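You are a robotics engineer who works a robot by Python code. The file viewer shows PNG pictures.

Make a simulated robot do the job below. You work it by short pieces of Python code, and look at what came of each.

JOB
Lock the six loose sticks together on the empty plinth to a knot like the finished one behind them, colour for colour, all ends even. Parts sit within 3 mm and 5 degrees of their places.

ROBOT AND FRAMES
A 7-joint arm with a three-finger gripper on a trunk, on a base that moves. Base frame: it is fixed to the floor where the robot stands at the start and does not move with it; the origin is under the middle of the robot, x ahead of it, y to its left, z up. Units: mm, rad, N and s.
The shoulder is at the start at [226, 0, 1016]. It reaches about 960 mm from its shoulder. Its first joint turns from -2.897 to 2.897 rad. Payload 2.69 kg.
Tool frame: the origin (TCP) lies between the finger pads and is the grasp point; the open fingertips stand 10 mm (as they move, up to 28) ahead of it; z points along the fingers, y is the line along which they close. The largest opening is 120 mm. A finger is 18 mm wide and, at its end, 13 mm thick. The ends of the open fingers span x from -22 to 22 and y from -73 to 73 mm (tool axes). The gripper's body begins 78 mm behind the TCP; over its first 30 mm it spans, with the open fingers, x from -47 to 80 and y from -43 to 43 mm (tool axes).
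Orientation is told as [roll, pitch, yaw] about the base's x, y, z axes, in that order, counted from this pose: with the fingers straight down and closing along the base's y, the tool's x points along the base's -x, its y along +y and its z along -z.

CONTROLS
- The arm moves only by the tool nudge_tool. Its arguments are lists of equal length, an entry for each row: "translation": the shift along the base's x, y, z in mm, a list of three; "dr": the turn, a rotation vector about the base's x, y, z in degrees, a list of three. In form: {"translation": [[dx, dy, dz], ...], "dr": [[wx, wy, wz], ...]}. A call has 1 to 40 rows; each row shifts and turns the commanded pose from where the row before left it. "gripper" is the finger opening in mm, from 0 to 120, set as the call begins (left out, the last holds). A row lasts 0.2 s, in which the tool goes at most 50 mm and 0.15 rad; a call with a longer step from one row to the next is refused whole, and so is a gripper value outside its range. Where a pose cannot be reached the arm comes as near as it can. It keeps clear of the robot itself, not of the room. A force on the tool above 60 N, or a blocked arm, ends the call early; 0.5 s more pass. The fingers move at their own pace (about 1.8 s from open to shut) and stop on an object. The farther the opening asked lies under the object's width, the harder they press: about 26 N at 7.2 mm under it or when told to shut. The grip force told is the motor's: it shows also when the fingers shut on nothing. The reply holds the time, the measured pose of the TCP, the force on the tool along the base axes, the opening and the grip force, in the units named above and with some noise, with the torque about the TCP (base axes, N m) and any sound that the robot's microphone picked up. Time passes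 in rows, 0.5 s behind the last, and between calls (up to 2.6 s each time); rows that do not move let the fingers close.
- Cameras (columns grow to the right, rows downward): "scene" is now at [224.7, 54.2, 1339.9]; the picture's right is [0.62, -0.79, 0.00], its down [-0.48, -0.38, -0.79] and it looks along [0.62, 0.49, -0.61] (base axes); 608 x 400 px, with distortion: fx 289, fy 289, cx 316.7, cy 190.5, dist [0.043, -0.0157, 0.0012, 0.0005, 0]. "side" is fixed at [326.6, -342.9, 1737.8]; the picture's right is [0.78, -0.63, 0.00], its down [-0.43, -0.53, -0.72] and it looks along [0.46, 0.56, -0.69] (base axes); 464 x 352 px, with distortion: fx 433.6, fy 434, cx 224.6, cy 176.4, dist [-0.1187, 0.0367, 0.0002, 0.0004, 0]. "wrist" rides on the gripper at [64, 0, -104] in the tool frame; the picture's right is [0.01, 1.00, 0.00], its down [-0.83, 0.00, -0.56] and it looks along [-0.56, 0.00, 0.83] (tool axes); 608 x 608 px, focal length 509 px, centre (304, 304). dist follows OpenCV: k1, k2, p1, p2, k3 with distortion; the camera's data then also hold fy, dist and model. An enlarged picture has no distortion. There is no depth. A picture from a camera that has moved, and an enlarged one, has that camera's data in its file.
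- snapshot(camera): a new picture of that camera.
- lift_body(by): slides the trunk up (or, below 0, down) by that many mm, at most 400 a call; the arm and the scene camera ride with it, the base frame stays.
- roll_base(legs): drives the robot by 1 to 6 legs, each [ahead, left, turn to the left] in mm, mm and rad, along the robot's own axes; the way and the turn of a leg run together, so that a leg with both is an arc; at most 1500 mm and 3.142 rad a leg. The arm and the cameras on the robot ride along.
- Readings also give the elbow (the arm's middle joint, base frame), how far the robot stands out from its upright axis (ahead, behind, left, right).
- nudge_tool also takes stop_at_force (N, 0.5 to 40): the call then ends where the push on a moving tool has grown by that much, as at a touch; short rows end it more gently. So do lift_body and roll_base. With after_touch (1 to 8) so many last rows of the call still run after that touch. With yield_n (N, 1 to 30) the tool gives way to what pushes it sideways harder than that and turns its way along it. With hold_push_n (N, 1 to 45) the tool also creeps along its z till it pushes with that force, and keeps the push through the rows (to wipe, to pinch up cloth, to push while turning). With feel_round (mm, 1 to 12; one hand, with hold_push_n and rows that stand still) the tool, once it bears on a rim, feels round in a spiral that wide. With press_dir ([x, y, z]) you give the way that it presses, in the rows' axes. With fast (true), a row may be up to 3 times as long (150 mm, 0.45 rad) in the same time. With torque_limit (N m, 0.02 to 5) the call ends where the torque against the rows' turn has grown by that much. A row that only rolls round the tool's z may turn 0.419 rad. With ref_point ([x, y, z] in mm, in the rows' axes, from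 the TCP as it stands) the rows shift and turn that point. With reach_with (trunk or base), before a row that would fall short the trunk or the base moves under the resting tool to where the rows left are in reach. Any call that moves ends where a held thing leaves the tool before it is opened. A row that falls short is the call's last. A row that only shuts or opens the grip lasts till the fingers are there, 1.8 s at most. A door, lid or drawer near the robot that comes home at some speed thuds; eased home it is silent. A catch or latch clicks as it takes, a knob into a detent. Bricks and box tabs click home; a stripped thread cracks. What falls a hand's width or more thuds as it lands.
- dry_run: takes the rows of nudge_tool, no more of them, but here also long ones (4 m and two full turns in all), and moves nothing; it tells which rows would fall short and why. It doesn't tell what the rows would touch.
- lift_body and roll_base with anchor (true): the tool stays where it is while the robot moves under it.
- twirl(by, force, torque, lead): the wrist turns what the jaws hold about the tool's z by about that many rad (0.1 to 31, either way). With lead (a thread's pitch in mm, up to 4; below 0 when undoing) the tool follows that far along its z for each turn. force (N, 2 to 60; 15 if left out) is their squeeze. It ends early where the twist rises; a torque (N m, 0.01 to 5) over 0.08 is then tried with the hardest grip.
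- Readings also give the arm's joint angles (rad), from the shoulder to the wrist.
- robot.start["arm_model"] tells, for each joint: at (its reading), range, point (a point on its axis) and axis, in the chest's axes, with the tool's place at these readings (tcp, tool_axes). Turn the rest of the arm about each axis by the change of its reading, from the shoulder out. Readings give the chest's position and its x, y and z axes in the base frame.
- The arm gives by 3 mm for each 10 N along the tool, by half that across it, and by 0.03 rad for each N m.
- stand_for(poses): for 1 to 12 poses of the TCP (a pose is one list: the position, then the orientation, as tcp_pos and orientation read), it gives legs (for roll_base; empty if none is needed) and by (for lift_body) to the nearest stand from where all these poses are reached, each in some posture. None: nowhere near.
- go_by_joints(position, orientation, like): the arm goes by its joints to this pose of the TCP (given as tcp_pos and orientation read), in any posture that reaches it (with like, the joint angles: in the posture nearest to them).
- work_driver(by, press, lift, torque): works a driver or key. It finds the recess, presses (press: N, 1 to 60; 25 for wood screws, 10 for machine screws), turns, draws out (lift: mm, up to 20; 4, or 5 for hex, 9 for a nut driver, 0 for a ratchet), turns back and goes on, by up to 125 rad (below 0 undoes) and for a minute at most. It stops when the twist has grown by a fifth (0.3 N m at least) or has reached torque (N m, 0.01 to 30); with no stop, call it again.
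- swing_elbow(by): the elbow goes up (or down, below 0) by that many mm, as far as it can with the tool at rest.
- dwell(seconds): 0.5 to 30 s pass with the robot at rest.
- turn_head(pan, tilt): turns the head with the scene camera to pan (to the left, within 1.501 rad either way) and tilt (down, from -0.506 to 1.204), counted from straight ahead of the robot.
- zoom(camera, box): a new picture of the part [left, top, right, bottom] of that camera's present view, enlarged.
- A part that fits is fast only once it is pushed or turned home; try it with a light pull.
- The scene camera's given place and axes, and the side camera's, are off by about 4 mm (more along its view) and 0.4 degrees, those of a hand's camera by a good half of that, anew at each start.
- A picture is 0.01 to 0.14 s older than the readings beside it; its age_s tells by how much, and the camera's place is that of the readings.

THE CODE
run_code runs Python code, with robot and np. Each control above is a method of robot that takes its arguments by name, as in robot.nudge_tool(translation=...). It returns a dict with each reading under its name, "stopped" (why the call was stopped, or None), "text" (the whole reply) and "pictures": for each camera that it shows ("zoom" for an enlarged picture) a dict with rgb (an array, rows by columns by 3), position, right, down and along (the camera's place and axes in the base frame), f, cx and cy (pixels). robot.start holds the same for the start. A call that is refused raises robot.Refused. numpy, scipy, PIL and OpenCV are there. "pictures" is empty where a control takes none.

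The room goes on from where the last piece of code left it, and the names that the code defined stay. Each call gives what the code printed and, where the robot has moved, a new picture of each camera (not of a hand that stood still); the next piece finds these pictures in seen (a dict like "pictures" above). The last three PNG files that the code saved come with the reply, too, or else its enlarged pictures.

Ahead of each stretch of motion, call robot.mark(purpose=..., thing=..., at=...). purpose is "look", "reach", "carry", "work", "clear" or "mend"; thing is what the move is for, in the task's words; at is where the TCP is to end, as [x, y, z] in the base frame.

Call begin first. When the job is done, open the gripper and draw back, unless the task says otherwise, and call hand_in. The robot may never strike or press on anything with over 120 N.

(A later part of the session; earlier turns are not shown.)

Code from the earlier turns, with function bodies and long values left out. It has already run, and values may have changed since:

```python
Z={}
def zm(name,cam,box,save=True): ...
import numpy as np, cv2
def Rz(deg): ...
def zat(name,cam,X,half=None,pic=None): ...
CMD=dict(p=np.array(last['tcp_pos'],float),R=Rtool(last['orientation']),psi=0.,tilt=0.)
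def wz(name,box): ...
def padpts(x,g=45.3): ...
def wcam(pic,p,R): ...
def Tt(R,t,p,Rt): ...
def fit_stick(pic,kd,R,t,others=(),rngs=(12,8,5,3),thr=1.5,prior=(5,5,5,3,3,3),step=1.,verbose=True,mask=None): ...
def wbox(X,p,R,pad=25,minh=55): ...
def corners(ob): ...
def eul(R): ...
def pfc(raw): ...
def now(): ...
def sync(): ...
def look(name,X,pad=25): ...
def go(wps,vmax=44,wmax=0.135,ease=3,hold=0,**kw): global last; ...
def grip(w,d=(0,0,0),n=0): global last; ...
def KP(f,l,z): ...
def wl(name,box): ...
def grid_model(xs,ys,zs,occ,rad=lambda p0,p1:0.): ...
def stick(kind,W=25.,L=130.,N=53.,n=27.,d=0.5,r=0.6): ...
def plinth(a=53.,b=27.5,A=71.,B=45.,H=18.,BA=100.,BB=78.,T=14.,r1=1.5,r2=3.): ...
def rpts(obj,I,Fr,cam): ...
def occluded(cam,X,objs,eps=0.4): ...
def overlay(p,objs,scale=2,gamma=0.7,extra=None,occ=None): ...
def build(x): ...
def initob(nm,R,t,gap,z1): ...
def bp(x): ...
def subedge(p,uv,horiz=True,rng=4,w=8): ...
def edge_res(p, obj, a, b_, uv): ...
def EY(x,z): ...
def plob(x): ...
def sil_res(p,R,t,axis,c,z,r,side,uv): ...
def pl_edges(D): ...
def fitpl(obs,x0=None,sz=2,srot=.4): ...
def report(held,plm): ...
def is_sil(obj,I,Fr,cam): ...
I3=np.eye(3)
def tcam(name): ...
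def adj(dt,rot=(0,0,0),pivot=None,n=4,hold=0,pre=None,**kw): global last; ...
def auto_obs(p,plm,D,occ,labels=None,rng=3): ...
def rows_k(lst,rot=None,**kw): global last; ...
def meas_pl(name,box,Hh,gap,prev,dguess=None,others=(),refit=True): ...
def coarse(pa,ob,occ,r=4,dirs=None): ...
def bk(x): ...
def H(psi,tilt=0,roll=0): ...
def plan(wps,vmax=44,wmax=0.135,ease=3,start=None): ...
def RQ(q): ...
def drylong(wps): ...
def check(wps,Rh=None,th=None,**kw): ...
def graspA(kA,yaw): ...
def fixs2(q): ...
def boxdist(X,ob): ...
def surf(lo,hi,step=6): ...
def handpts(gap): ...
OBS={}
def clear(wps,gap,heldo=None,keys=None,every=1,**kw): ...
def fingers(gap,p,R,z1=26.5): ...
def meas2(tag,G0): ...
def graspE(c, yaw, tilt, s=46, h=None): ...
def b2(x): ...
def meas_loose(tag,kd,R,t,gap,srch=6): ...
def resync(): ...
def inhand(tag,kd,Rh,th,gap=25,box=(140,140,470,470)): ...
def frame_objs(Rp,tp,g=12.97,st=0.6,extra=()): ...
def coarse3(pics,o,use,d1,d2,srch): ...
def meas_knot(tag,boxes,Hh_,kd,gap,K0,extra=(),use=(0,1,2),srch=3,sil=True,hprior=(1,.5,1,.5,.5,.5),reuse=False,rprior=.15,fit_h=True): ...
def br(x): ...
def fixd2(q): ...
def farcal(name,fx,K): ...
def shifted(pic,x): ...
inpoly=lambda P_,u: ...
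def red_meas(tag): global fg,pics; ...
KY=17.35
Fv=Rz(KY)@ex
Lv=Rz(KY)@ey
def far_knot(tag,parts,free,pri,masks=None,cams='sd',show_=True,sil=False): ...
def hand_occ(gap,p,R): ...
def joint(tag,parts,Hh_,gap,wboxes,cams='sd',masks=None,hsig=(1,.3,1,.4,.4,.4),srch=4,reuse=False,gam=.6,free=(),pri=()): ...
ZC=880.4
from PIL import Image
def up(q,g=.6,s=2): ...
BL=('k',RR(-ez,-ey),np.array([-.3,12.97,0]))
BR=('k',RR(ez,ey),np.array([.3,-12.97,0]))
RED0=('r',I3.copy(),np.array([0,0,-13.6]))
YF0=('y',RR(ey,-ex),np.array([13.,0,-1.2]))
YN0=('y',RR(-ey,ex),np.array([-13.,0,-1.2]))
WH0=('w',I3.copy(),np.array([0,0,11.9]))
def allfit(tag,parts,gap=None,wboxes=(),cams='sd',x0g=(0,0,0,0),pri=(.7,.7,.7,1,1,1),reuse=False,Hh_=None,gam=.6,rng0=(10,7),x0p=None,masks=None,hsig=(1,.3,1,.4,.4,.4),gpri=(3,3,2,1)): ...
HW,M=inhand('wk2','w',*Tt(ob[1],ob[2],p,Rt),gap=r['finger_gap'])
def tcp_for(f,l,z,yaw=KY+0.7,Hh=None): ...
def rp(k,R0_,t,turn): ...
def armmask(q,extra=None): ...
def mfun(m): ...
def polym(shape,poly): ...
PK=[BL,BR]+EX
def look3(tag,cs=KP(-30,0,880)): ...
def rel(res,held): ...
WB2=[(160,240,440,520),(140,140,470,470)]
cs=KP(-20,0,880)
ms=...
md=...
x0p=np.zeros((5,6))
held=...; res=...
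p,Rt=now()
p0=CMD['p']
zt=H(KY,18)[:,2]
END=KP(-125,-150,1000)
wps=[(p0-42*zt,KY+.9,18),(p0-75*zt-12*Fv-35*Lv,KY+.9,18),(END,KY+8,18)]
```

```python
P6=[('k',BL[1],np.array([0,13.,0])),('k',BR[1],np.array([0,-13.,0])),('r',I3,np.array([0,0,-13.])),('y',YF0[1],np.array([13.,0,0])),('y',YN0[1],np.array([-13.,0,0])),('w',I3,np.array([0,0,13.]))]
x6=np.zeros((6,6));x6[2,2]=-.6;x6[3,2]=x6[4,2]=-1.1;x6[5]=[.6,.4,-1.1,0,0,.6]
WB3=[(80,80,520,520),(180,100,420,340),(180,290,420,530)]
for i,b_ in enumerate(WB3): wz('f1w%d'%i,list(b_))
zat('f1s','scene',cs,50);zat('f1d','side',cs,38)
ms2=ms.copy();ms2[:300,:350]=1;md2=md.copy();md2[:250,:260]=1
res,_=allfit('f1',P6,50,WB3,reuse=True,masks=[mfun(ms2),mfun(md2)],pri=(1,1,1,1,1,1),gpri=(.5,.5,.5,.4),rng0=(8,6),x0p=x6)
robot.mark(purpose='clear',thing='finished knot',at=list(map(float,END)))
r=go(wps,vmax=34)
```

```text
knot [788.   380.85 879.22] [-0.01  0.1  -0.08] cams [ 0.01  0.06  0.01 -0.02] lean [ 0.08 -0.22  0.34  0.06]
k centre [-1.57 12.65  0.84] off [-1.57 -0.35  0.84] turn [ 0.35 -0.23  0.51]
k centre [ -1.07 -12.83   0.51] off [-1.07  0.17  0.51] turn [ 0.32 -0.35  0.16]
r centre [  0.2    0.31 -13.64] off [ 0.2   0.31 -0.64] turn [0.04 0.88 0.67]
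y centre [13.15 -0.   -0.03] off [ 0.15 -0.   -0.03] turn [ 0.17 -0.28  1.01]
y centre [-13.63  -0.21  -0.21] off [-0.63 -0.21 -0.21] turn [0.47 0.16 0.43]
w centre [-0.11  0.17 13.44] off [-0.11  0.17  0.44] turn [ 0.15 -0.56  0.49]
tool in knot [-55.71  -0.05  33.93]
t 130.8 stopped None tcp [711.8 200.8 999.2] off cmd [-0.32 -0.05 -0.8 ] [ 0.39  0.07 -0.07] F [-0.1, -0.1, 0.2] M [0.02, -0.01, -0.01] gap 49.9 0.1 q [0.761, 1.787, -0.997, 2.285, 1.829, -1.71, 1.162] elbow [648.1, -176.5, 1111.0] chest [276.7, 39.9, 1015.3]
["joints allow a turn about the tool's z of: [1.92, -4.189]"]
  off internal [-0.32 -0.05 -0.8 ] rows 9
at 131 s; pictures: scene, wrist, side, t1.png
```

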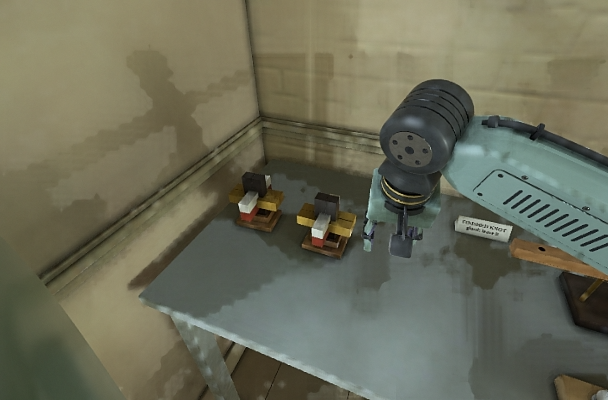

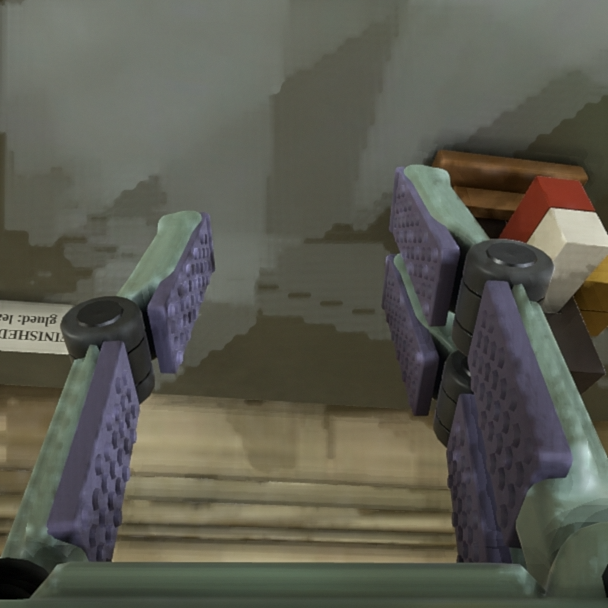

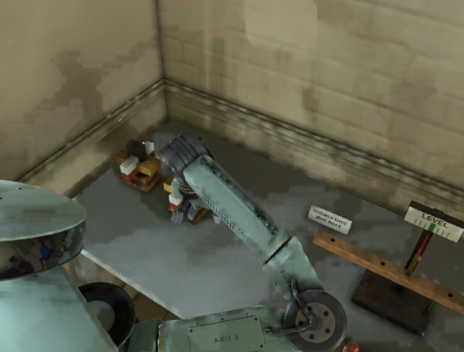

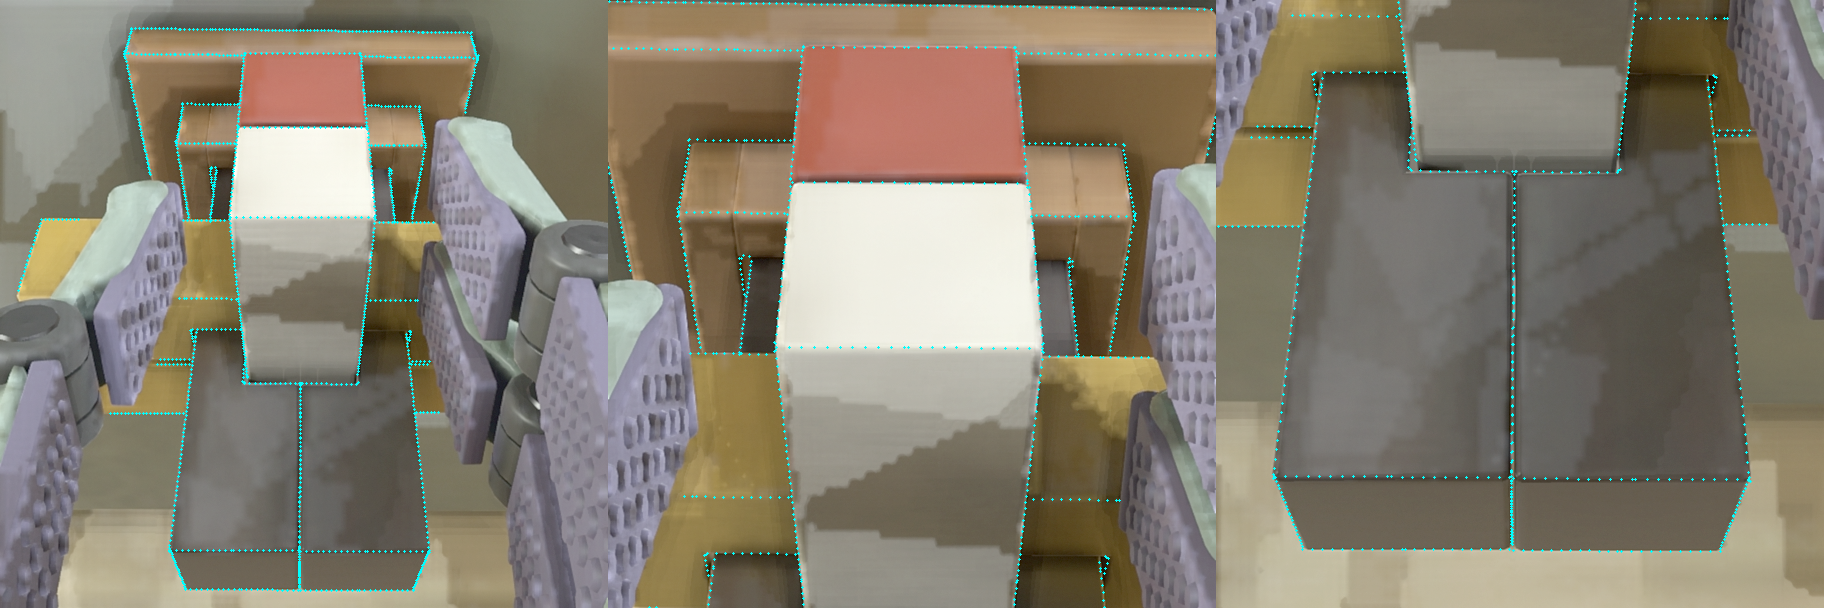

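```python
res,_=allfit('f2',P6,None,[],cams='s',pri=(1,1,.6,1,1,1),gpri=(.5,.5,.5,.3),rng0=(7,5),x0p=x6)
Image.open('t2.png').save('t7.png')
zm('cmp','scene',[215,160,367,260],False);Image.fromarray(up(Z['cmp'],.7)).save('t8.png')
```

```text
knot [787.3 382.  880.7] [0. 0. 0.] cams [0.16 0.07] lean [-0.14 -0.04  0.25 -0.03]
k centre [-0.19 13.39 -0.07] off [-0.19  0.39 -0.07] turn [0.24 0.1  0.14]
k centre [ -0.17 -12.84   0.04] off [-0.17  0.16  0.04] turn [ 0.02 -0.11  0.79]
r centre [ -0.23   0.18 -13.07] off [-0.23  0.18 -0.07] turn [-0.59  0.23  0.48]
y centre [12.95  0.15 -0.02] off [-0.05  0.15 -0.02] turn [-0.29 -0.01  0.48]
y centre [-13.74  -0.09  -0.16] off [-0.74 -0.09 -0.16] turn [-0.18  0.44 -0.18]
w centre [ 0.12  0.47 13.  ] off [0.12 0.47 0.  ] turn [-0.26 -0.01  0.75]
tool in knot [-126.04 -152.19  118.63]
at 131 s; pictures: t8.png
```

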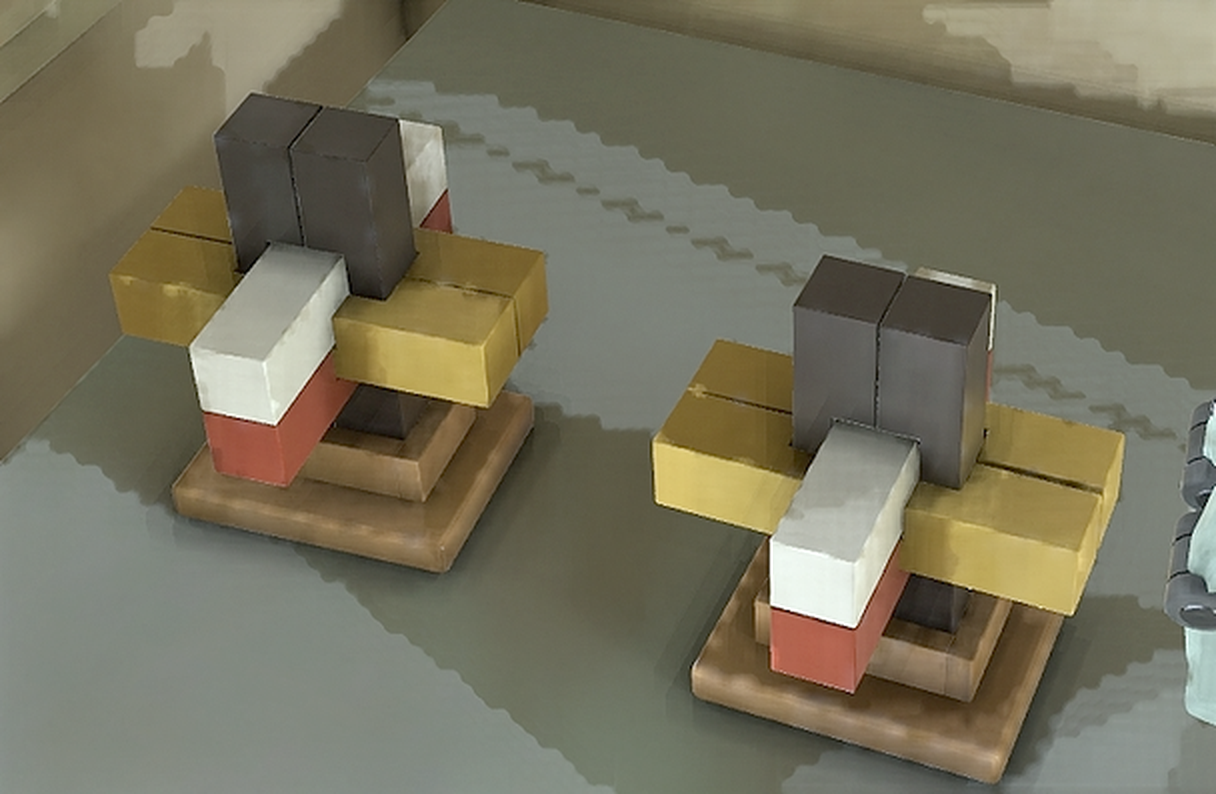

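View /workdir/runs/start0/t7.png

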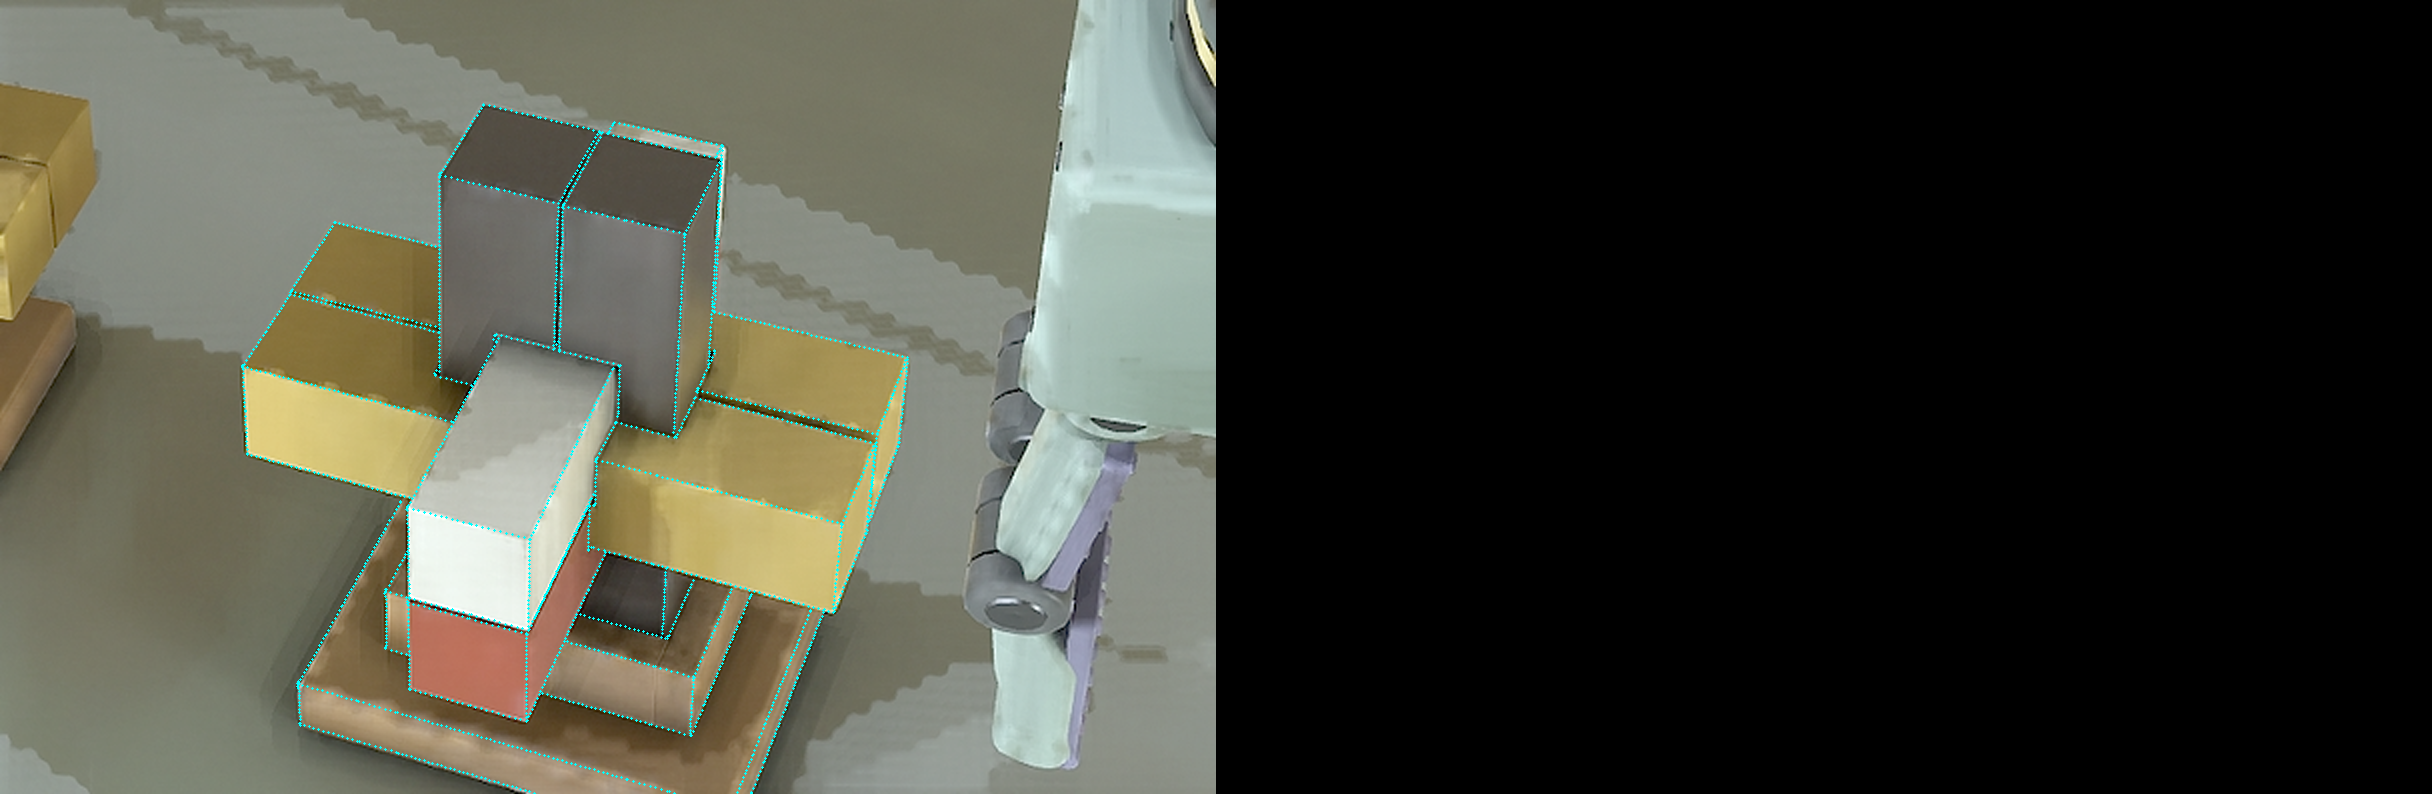

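Request:
hand_in()

```text
Handed in.
```

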